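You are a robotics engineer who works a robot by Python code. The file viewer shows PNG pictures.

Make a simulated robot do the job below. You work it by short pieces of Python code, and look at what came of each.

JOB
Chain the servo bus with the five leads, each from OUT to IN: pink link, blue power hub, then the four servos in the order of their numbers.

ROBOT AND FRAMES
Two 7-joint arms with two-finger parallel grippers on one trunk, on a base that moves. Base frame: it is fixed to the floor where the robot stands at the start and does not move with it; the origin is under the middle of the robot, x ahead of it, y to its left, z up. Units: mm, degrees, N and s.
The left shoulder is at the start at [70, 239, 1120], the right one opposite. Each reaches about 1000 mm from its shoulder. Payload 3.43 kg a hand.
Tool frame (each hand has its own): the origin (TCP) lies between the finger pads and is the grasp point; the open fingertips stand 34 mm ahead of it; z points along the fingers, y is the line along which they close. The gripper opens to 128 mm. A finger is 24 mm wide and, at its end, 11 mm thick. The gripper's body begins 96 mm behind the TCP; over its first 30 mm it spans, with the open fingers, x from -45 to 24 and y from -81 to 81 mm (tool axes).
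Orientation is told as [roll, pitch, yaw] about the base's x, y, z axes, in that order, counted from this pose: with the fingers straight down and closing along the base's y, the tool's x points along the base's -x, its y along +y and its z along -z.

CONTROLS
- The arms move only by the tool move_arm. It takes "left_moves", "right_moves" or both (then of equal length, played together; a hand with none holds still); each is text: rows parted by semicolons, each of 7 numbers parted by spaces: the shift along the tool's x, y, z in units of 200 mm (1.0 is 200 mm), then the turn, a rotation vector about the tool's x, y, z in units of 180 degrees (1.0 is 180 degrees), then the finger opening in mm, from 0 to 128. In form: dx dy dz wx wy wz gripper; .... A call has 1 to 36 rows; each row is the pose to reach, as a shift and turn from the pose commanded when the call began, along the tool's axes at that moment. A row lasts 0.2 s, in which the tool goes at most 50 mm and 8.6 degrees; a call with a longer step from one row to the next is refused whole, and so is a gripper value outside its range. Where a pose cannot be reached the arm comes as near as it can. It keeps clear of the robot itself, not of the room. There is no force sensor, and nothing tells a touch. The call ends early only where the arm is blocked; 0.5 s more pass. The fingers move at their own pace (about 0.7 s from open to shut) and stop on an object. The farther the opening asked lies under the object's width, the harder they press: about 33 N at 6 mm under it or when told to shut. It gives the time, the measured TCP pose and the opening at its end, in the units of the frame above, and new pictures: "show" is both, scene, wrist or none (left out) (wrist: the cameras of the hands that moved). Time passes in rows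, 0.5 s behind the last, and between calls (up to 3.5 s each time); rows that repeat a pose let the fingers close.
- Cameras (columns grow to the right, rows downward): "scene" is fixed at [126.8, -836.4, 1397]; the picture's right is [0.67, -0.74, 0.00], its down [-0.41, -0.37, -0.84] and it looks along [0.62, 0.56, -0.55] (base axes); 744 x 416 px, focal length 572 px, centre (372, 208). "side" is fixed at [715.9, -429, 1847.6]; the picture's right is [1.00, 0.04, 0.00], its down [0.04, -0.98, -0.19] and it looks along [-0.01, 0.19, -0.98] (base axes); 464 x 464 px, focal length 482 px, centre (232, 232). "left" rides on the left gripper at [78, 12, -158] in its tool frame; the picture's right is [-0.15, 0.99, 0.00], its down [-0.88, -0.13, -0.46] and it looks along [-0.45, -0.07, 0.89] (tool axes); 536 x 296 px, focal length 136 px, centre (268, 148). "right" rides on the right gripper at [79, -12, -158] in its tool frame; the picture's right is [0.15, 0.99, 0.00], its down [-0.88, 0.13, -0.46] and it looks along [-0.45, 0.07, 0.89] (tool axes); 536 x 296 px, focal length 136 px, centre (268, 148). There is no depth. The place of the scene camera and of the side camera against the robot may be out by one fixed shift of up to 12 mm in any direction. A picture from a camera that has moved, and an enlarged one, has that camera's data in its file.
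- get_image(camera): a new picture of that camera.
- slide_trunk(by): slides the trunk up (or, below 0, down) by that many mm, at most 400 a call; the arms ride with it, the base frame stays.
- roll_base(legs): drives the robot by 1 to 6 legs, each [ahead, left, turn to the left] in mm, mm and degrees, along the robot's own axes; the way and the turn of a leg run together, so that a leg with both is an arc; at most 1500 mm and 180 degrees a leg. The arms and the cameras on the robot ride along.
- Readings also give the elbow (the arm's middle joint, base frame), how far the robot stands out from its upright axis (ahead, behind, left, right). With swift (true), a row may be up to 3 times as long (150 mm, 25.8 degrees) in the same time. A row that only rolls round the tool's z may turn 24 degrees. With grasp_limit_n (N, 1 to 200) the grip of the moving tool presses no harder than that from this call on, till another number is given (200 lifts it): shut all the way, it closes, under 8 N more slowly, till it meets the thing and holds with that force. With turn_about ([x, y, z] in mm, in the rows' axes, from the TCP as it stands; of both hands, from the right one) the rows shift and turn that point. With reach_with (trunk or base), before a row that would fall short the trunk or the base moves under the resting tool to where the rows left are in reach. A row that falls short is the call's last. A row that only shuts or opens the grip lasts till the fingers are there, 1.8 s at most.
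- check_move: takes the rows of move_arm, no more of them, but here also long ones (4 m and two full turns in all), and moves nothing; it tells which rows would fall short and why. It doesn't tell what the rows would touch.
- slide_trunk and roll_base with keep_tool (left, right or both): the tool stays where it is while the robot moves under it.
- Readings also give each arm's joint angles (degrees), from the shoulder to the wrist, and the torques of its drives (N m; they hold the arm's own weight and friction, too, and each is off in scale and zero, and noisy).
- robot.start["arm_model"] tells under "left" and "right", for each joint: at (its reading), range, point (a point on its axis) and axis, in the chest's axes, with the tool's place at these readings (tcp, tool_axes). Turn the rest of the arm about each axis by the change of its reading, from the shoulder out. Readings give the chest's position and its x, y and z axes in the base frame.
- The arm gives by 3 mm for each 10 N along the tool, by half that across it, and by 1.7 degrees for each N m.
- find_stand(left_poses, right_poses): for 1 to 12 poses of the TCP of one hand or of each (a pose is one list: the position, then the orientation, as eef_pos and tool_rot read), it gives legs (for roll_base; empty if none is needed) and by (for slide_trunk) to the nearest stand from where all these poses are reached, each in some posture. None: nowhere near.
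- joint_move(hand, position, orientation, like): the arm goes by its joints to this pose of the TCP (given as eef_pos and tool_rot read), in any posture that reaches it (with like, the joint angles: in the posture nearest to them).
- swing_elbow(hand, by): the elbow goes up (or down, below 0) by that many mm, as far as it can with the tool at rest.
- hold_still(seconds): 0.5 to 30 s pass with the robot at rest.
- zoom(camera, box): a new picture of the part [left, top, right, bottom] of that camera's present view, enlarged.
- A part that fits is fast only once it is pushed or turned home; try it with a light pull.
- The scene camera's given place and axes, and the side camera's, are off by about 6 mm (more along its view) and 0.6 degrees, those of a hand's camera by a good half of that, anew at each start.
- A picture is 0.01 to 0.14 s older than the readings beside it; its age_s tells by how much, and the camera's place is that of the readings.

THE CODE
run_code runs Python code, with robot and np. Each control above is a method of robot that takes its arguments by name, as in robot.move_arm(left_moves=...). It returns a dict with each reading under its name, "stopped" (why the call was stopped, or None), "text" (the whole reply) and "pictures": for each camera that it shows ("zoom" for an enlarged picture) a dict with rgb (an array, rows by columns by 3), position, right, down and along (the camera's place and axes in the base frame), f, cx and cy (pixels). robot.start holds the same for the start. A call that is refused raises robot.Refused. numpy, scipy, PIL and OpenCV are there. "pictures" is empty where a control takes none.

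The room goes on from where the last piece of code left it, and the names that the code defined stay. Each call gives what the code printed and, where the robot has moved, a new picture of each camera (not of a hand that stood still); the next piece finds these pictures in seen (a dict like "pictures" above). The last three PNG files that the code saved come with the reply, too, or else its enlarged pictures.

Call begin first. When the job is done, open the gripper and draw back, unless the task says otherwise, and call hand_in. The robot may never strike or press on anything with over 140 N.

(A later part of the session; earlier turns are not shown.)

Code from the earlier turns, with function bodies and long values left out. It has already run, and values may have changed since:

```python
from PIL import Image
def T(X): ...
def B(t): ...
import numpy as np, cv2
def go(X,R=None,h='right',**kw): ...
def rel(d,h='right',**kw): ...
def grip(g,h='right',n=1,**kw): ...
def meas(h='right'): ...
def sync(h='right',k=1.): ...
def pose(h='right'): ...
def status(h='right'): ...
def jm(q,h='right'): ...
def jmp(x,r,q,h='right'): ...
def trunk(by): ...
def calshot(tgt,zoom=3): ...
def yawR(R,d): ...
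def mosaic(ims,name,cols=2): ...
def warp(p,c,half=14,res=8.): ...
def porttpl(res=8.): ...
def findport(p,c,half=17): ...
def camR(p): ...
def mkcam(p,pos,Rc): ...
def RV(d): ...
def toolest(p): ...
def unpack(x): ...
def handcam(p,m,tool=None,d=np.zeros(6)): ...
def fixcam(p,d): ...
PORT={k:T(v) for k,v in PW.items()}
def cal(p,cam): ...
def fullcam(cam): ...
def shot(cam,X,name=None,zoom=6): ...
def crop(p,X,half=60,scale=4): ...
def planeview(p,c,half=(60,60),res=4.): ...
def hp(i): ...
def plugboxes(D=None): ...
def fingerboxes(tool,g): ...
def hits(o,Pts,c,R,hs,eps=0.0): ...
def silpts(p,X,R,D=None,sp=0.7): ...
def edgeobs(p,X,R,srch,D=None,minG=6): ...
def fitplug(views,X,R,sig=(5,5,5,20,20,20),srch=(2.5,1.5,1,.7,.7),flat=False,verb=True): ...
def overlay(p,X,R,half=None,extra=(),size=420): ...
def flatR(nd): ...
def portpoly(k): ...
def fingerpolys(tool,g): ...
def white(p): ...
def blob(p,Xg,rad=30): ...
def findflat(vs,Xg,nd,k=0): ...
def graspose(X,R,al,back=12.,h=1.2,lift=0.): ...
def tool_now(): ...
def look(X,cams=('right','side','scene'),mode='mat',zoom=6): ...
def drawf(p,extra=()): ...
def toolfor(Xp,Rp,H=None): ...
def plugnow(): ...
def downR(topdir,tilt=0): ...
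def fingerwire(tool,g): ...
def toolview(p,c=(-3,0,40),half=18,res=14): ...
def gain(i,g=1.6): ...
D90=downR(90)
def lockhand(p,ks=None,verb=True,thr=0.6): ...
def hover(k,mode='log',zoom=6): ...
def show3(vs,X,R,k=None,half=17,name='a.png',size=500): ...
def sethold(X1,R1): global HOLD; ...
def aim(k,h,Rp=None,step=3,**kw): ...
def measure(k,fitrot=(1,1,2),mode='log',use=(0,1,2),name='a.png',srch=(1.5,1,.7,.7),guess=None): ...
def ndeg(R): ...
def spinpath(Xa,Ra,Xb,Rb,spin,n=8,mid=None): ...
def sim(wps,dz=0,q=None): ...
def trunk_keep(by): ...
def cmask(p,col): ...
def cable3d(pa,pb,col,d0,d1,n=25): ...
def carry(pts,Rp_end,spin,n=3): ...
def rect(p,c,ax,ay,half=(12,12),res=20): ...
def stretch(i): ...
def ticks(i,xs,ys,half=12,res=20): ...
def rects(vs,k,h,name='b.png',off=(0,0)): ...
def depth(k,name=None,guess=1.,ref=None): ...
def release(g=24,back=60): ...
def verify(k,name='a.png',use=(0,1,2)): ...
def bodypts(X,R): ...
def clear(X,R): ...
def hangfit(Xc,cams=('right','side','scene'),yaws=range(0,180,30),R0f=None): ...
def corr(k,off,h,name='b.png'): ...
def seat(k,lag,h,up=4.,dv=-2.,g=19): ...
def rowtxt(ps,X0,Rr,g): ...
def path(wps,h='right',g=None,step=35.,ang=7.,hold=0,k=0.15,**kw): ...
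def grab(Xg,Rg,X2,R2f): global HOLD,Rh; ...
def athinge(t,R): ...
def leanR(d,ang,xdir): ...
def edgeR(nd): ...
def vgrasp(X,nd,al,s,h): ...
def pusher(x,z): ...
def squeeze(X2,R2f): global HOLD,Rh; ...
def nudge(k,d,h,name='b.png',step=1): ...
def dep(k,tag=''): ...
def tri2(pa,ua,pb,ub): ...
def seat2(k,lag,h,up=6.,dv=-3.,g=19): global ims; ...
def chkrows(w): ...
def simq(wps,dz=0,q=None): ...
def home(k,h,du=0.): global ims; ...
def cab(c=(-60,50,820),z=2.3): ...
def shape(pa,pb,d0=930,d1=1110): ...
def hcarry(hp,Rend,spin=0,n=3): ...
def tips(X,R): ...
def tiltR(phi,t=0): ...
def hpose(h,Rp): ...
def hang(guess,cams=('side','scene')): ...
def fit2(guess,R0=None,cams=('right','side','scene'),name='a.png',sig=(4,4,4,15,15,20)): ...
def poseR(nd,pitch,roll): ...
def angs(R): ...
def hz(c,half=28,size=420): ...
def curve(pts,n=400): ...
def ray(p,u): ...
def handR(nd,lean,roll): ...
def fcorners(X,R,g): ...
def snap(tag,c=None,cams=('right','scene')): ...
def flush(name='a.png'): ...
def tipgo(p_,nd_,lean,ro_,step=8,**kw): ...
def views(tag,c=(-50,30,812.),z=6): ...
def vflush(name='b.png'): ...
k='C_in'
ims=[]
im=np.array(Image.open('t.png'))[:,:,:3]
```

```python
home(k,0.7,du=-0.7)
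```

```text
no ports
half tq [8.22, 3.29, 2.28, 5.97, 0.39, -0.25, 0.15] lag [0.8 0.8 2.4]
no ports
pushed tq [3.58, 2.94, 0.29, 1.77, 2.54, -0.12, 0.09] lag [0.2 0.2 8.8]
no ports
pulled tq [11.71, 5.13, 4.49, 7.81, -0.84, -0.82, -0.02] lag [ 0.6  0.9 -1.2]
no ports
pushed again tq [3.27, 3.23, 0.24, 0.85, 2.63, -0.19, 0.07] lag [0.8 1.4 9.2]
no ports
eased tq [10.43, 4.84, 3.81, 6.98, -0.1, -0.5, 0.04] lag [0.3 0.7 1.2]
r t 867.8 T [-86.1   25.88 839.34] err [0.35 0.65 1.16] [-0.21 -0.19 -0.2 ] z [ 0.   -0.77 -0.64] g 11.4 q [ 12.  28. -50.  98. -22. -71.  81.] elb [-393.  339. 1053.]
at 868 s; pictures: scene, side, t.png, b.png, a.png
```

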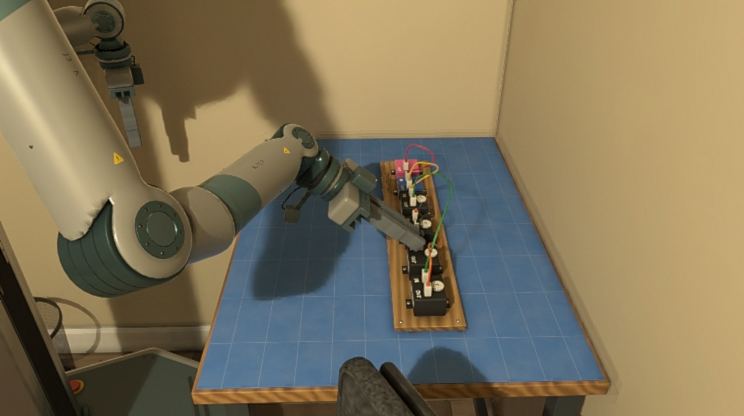

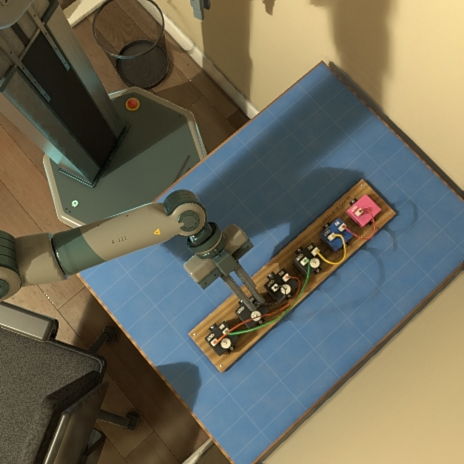

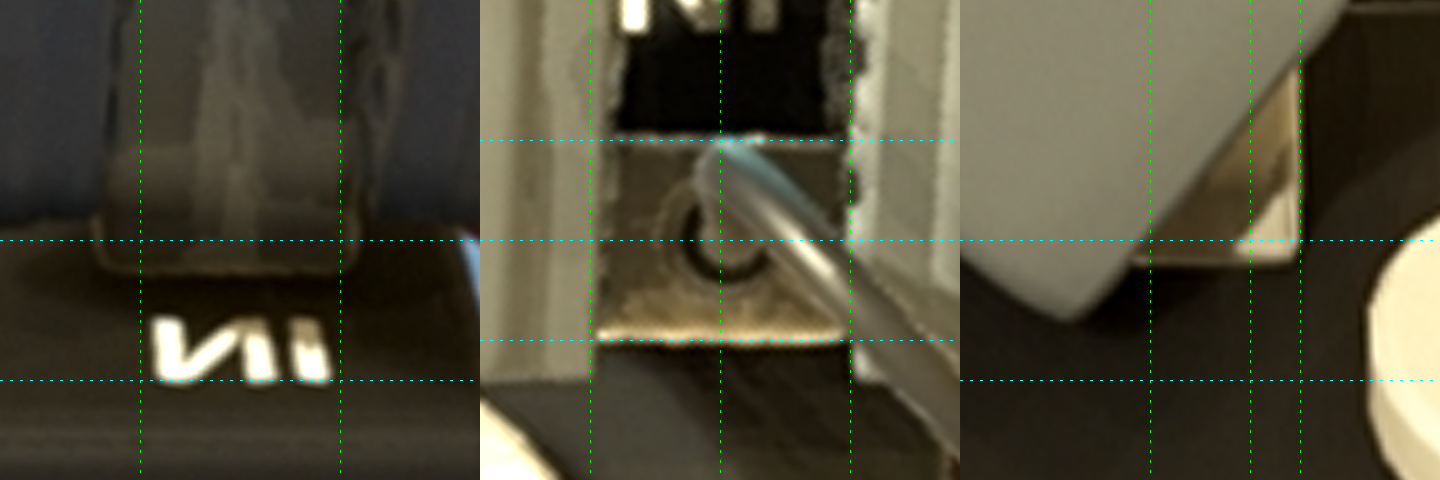

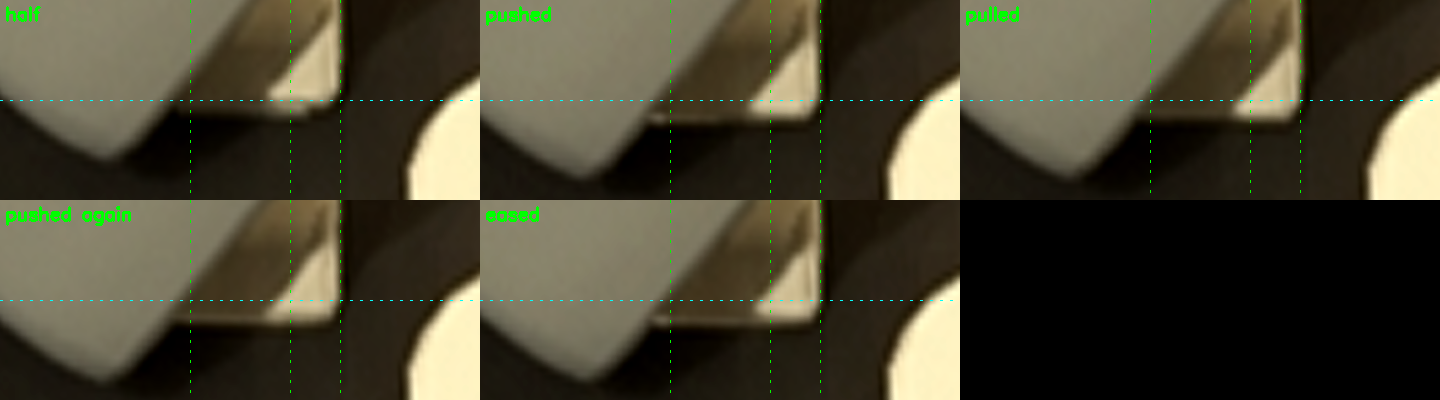

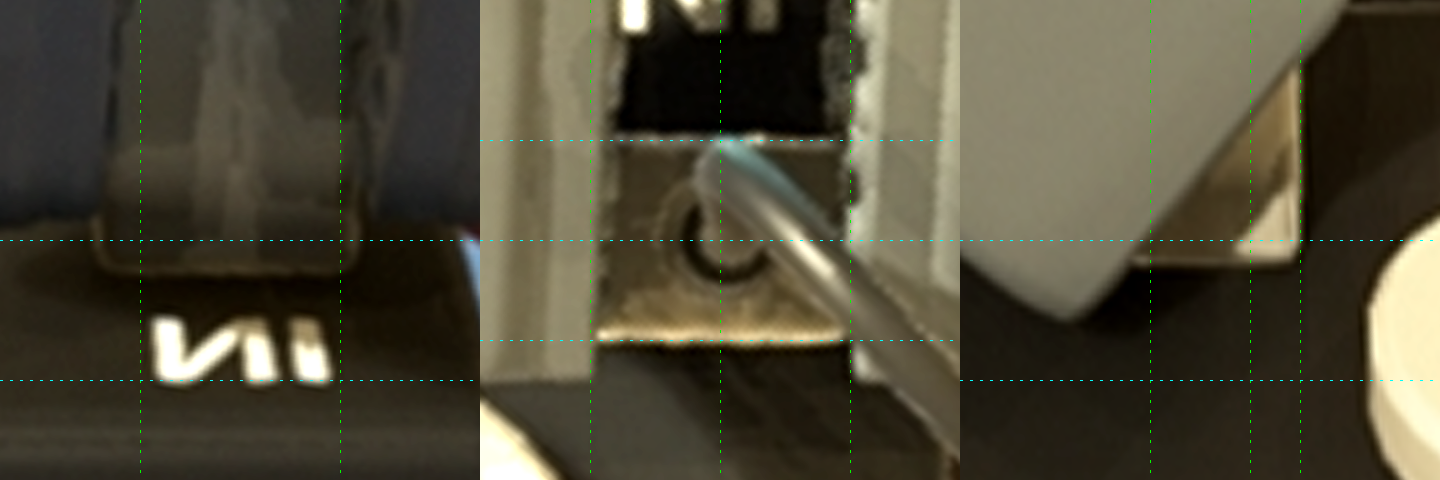

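```python
grip(20); rel([0.5,7,6],step=2,k=0); rel([0,35,28],step=8,k=0); rel([20,70,35],step=20); status()
ims=[]; out={}
for kk in ['L_out','H_in','H_out','A_in','A_out','D_in','D_out','B_in','B_out','C_in']:
    Xs=B(PORT[kk]); v_=look(Xs+[0,0,8],mode='log')
    for p in v_: p['zmin']=PORT[kk][2]+.3
    X1,R1=fitplug(v_[1:],Xs,D90,sig=(2,1.5,2,2,2,2),srch=(1.5,1,.7,.7)); out[kk]=(T(X1)-PORT[kk]).round(2)
    rects(v_,kk,0,'t.png'); im=np.array(Image.open('t.png'))[60:400,1000:1400,:3].copy(); cv2.putText(im,kk,(5,20),0,.7,(0,255,0),2); ims.append(im)
print(out)
Image.fromarray(np.vstack([np.hstack(ims[:5]),np.hstack(ims[5:])])).save('a.png')
```

```text
r t 873.0 T [-65.56 138.   908.2 ] err [ 0.26  0.68 -0.8 ] [-0.09 -0.05 -0.22] z [-0.   -0.77 -0.64] g 19.7 q [  6.  26. -53. 118. -29. -89.  77.] elb [-397.  386. 1038.]
plug [223.05  -0.05 787.68] n [ 0.   -0.01 -1.  ] w [-1. -0. -0.]  side:86/0.04/-0.03 scene:80/0.03/-0.03
plug [169.86   0.08 791.52] n [-0.    0.01 -1.  ] w [-1.   -0.05 -0.  ]  side:82/0.05/-0.03 scene:68/0.01/0.00
plug [138.24  -0.02 791.54] n [ 0. -0. -1.] w [-1.    0.02 -0.  ]  side:84/0.11/-0.11 scene:62/0.07/-0.07
plug [ 85.31  -0.08 805.77] n [ 0.   -0.01 -1.  ] w [-1.    0.01 -0.  ]  side:72/0.08/-0.07 scene:29/0.22/-0.22
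plug [ 53.14  -0.11 805.4 ] n [-0.01 -0.01 -1.  ] w [-1.    0.    0.01]  side:101/0.10/-0.02 scene:78/0.09/-0.08
plug [-169.48   -0.34  805.24] n [ 0.02 -0.02 -1.  ] w [-1.   -0.02 -0.02]  side:94/0.05/-0.00 scene:47/0.12/-0.05
plug [-201.96   -0.04  805.39] n [-0.01 -0.01 -1.  ] w [-1.   -0.01  0.01]  side:76/0.04/0.00 scene:62/0.04/-0.02
plug [  0.55   0.03 805.06] n [ 0.   -0.02 -1.  ] w [-1. -0. -0.]  side:74/0.04/-0.01 scene:50/0.07/-0.06
plug [-31.89  -0.05 805.01] n [ 0.01 -0.01 -1.  ] w [-1.    0.03 -0.01]  side:69/0.09/-0.08 scene:33/0.10/-0.08
plug [-85.24  -0.09 805.38] n [-0.01 -0.01 -1.  ] w [-1.    0.02  0.01]  side:100/0.07/-0.07 scene:64/0.08/-0.08
{'L_out': array([-0.04, -0.05, -0.03]), 'H_in': array([-0.22,  0.08, -0.17]), 'H_out': array([ 0.16, -0.02, -0.15]), 'A_in': array([ 0.25, -0.08,  0.06]), 'A_out': array([ 0.12, -0.11, -0.31]), 'D_in': array([ 0.58, -0.34, -0.47]), 'D_out': array([ 0.06, -0.04, -0.32]), 'B_in': array([ 0.55,  0.03, -0.65]), 'B_out': array([ 0.09, -0.05, -0.7 ]), 'C_in': array([-0.19, -0.09, -0.33])}
at 873 s; pictures: scene, right, side, t.png, a.png
```

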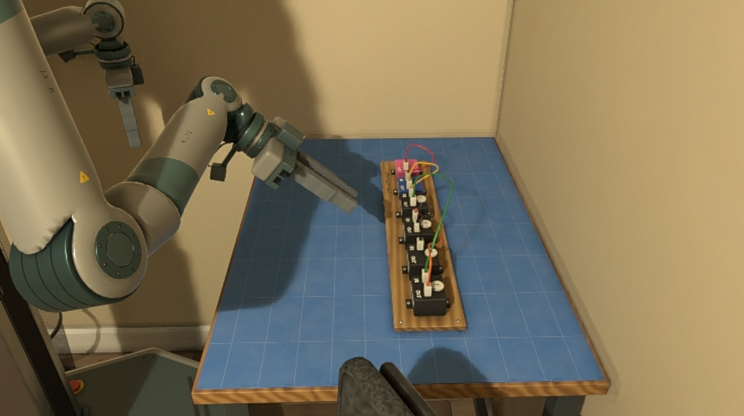

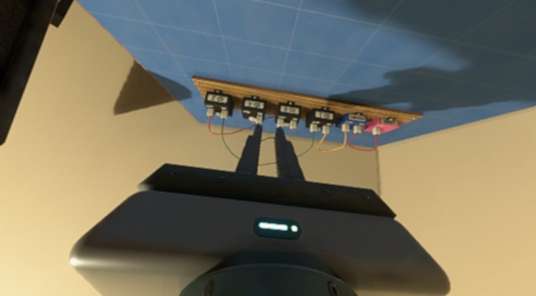

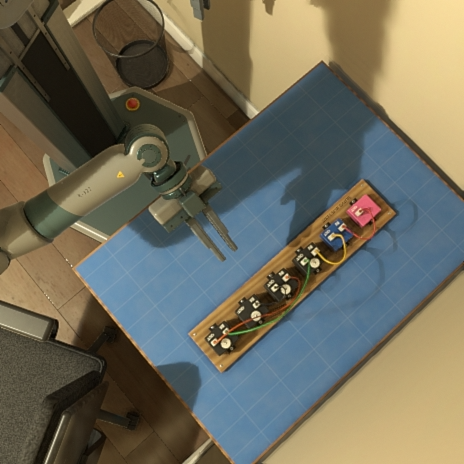

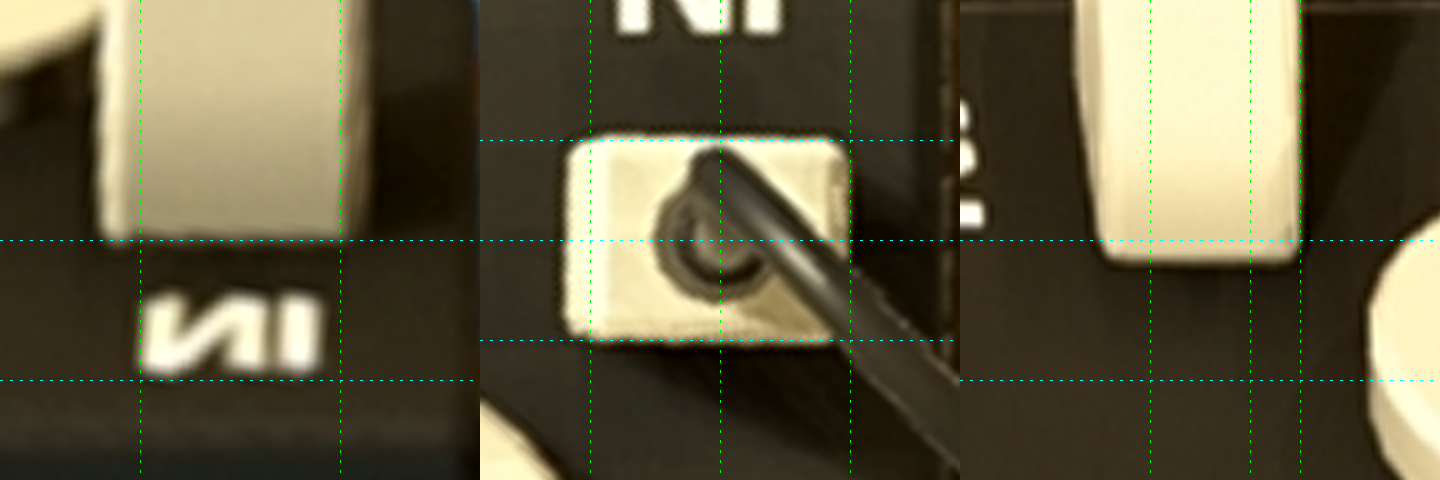

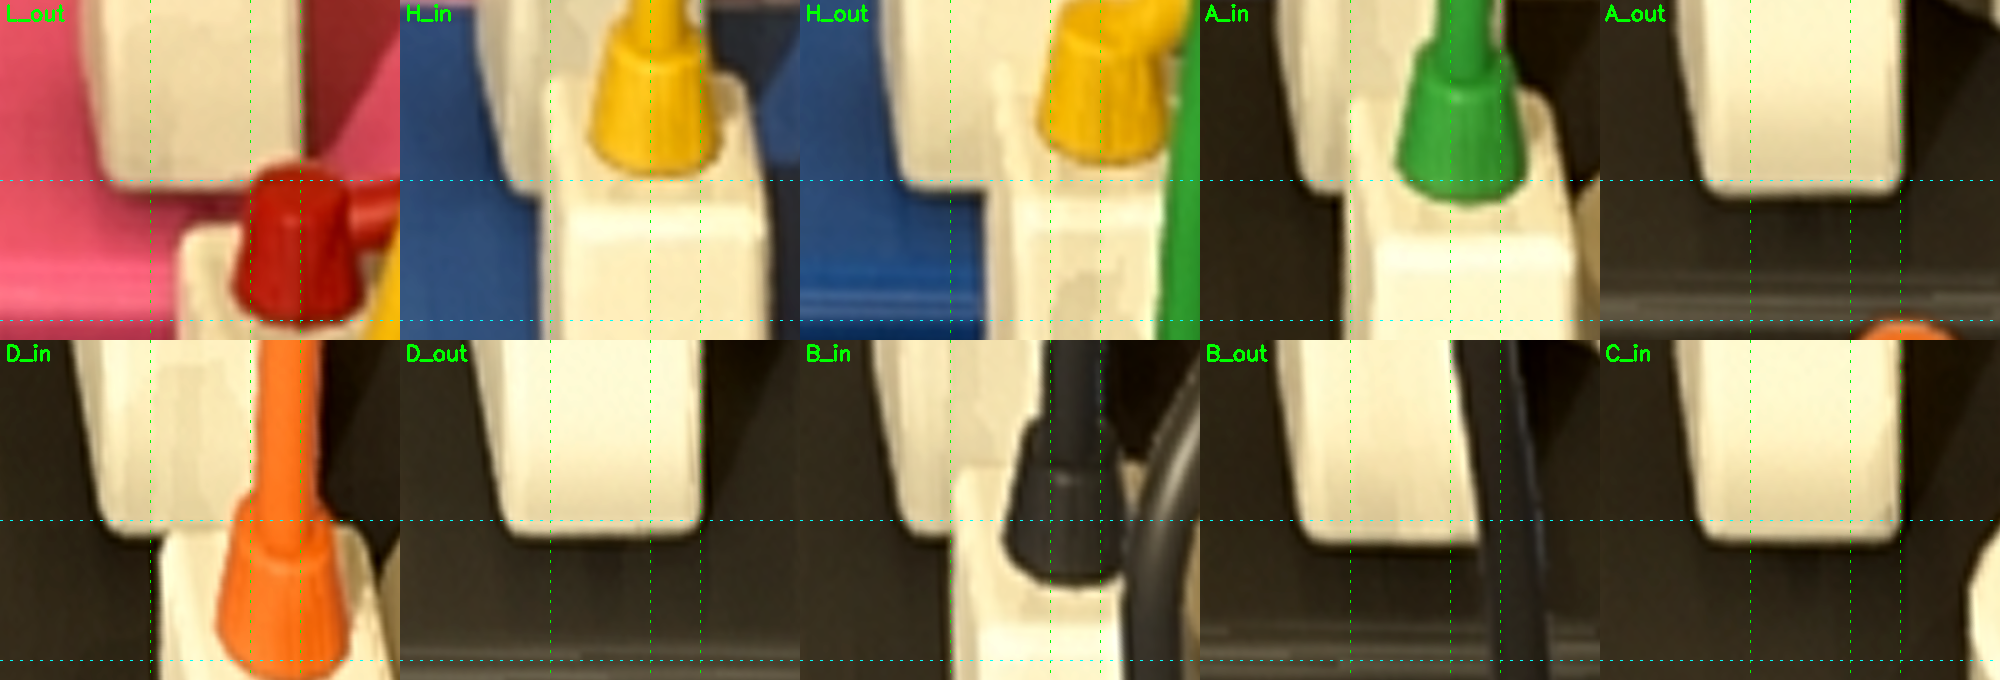

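```python
go(B(np.array([0,150,930.])),pose()[1],g=60,step=20); status()
r_=robot.hold_still(seconds=5)
z1=robot.zoom(camera='side',box=[180,170,400,390])['pictures']['zoom']['rgb']
z2=robot.zoom(camera='scene',box=[330,130,520,340])['pictures']['zoom']['rgb']
z3=robot.zoom(camera='right',box=[150,50,420,200])['pictures']['zoom']['rgb']
Image.fromarray(cv2.resize(z1,None,fx=2,fy=2,interpolation=cv2.INTER_CUBIC)).save('a.png')
Image.fromarray(cv2.resize(z2,None,fx=2,fy=2,interpolation=cv2.INTER_CUBIC)).save('b.png')
Image.fromarray(cv2.resize(np.ascontiguousarray(z3[::-1,::-1]),None,fx=3,fy=3,interpolation=cv2.INTER_CUBIC)).save('c.png')
```

```text
r t 874.2 T [  0.06 150.05 930.03] err [0.34 0.29 0.17] [ 0.01 -0.05 -0.1 ] z [-0.   -0.77 -0.64] g 59.6 q [ 10.  18. -56. 116. -31. -95.  74.] elb [-332.  379. 1020.]
at 879 s; pictures: scene, right, side, a.png, b.png, c.png
```

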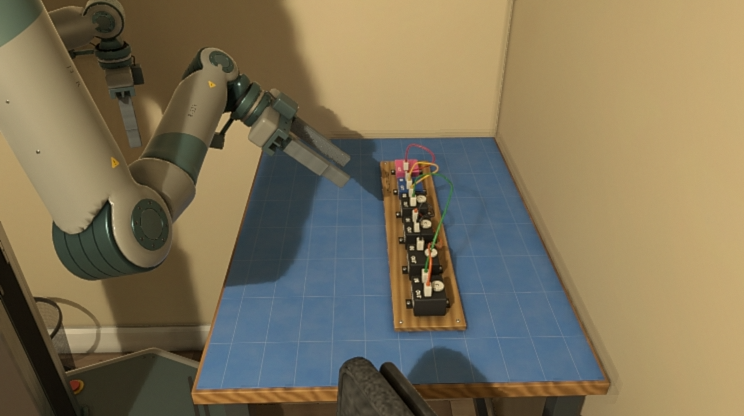

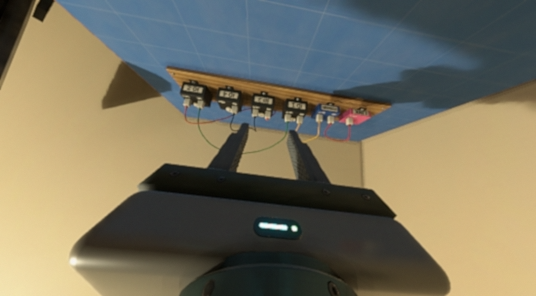

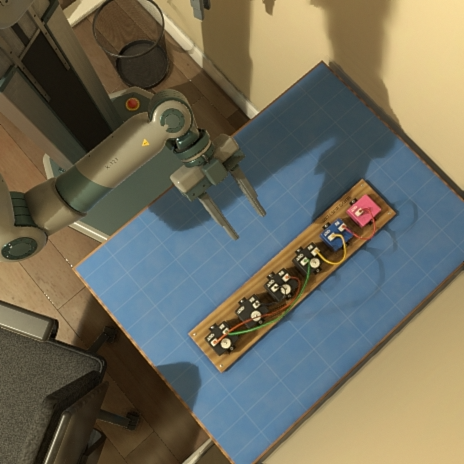

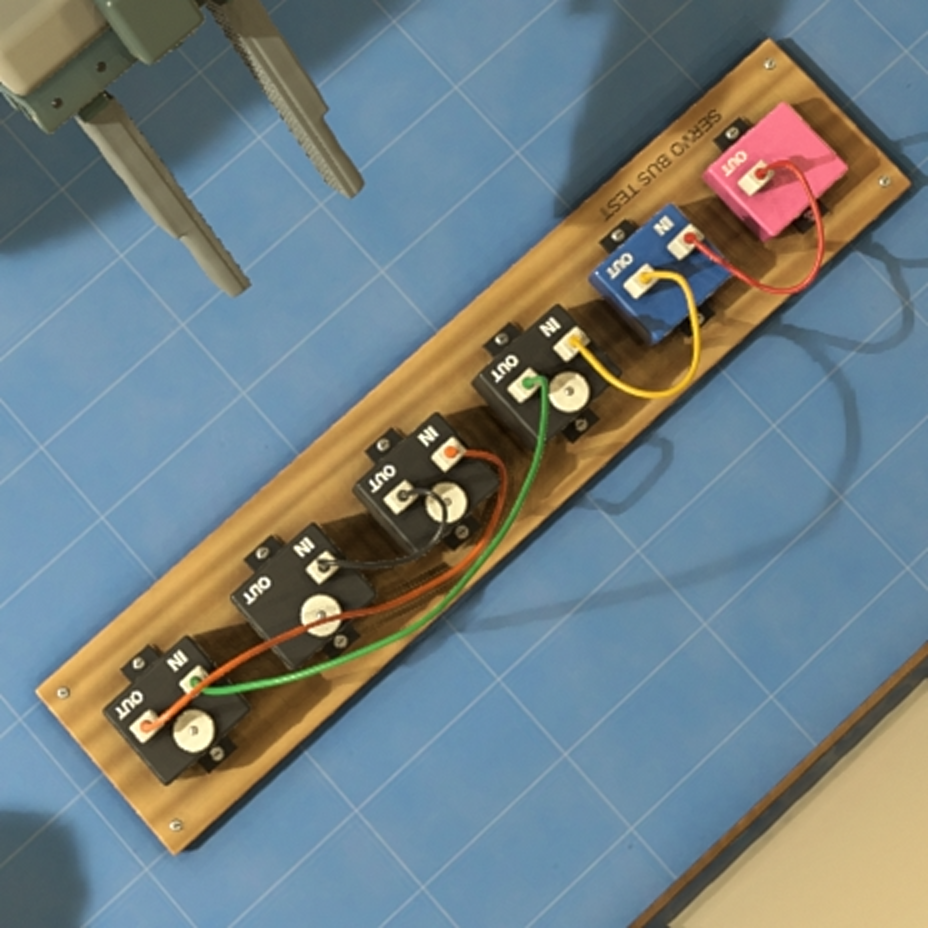

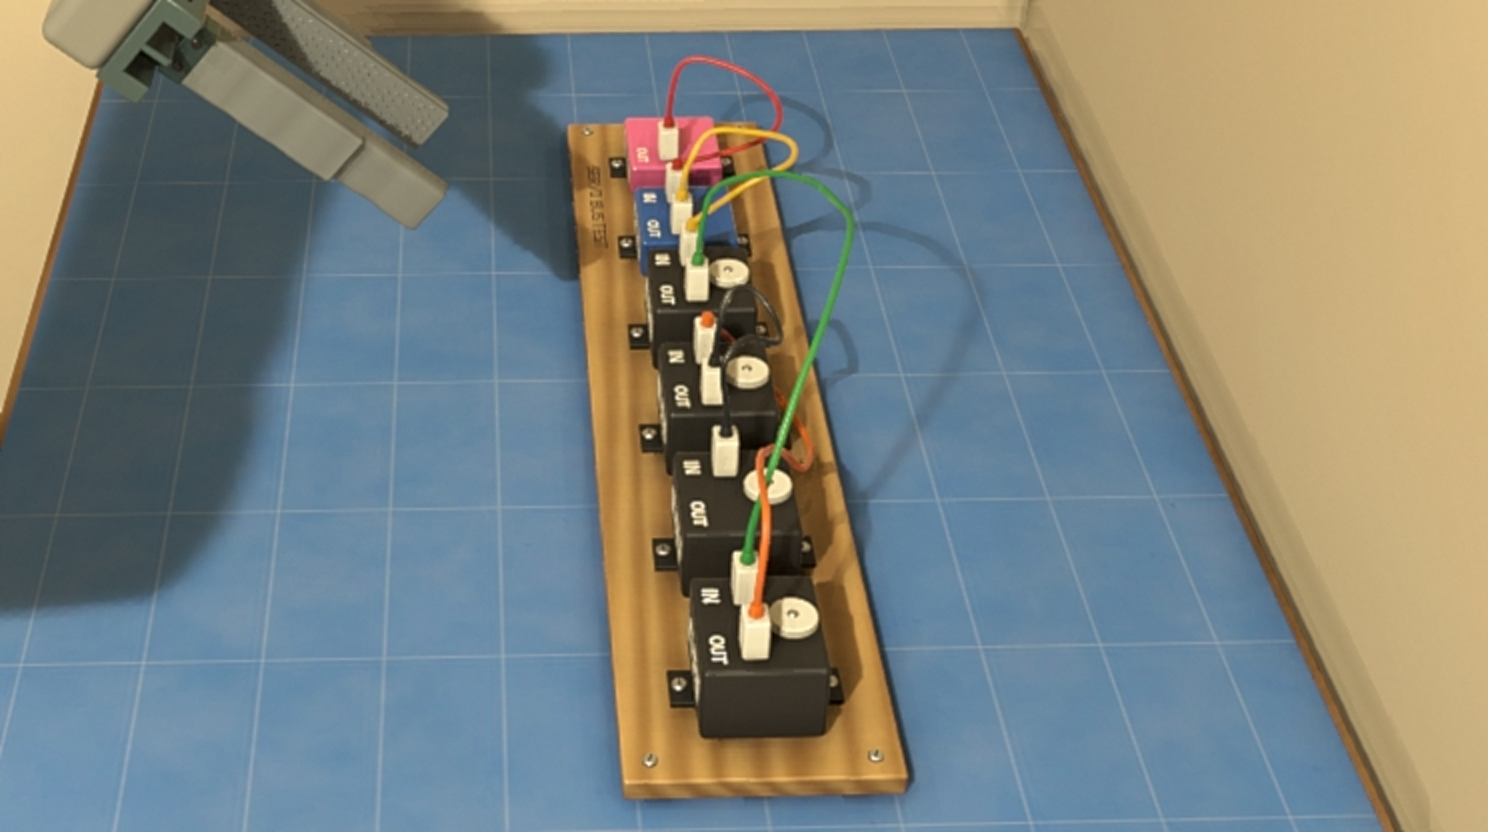

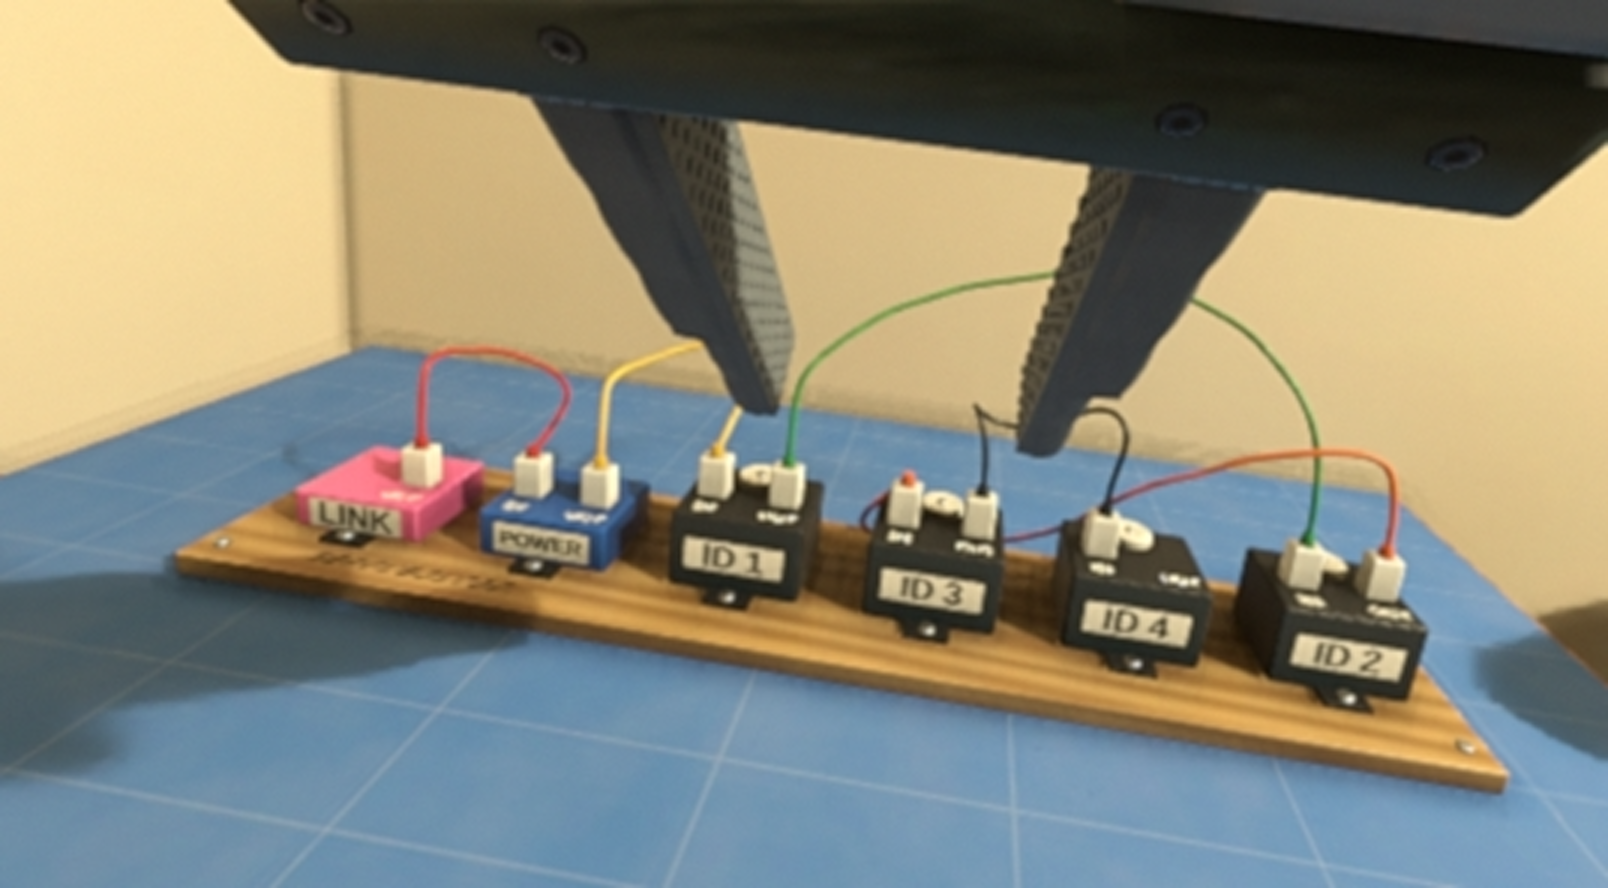

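```python
Xh=B(np.array([0,185,975.])); sim([(Xh,pose()[1])]); go(Xh,pose()[1],g=80,step=20); status()
```

```text
[ -0. 185. 975.] [   7.   15.  -55.  124.  -35. -102.   67.] e0 mg13 elb [-316.  405. 1014.] wr [   0.  366. 1127.]
r t 880.4 T [ -0.31 185.25 974.96] err [-1.77  1.39 -0.25] [ 0.09 -0.04 -0.17] z [-0.   -0.77 -0.64] g 79.9 q [   8.   16.  -57.  125.  -34. -103.   68.] elb [-319.  399. 1013.]
at 880 s; pictures: scene, right, side
```

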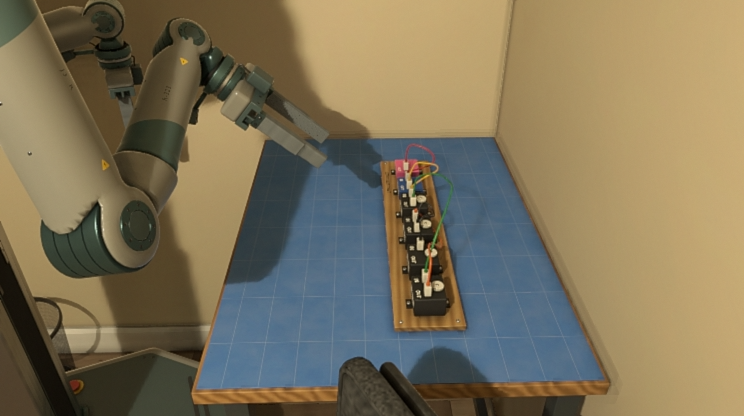

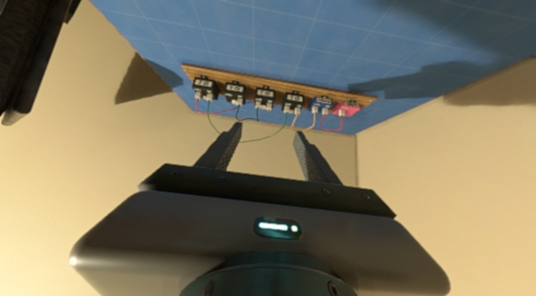

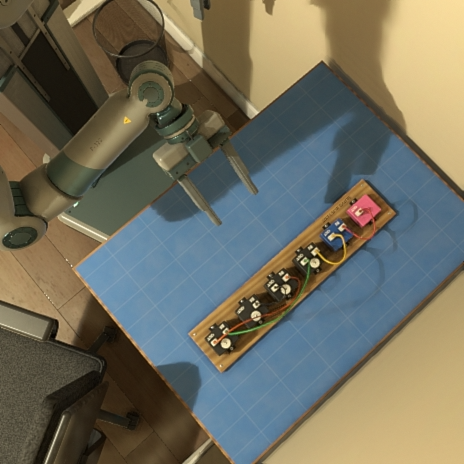

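Request:
hand_in()

```text
Handed in.
```

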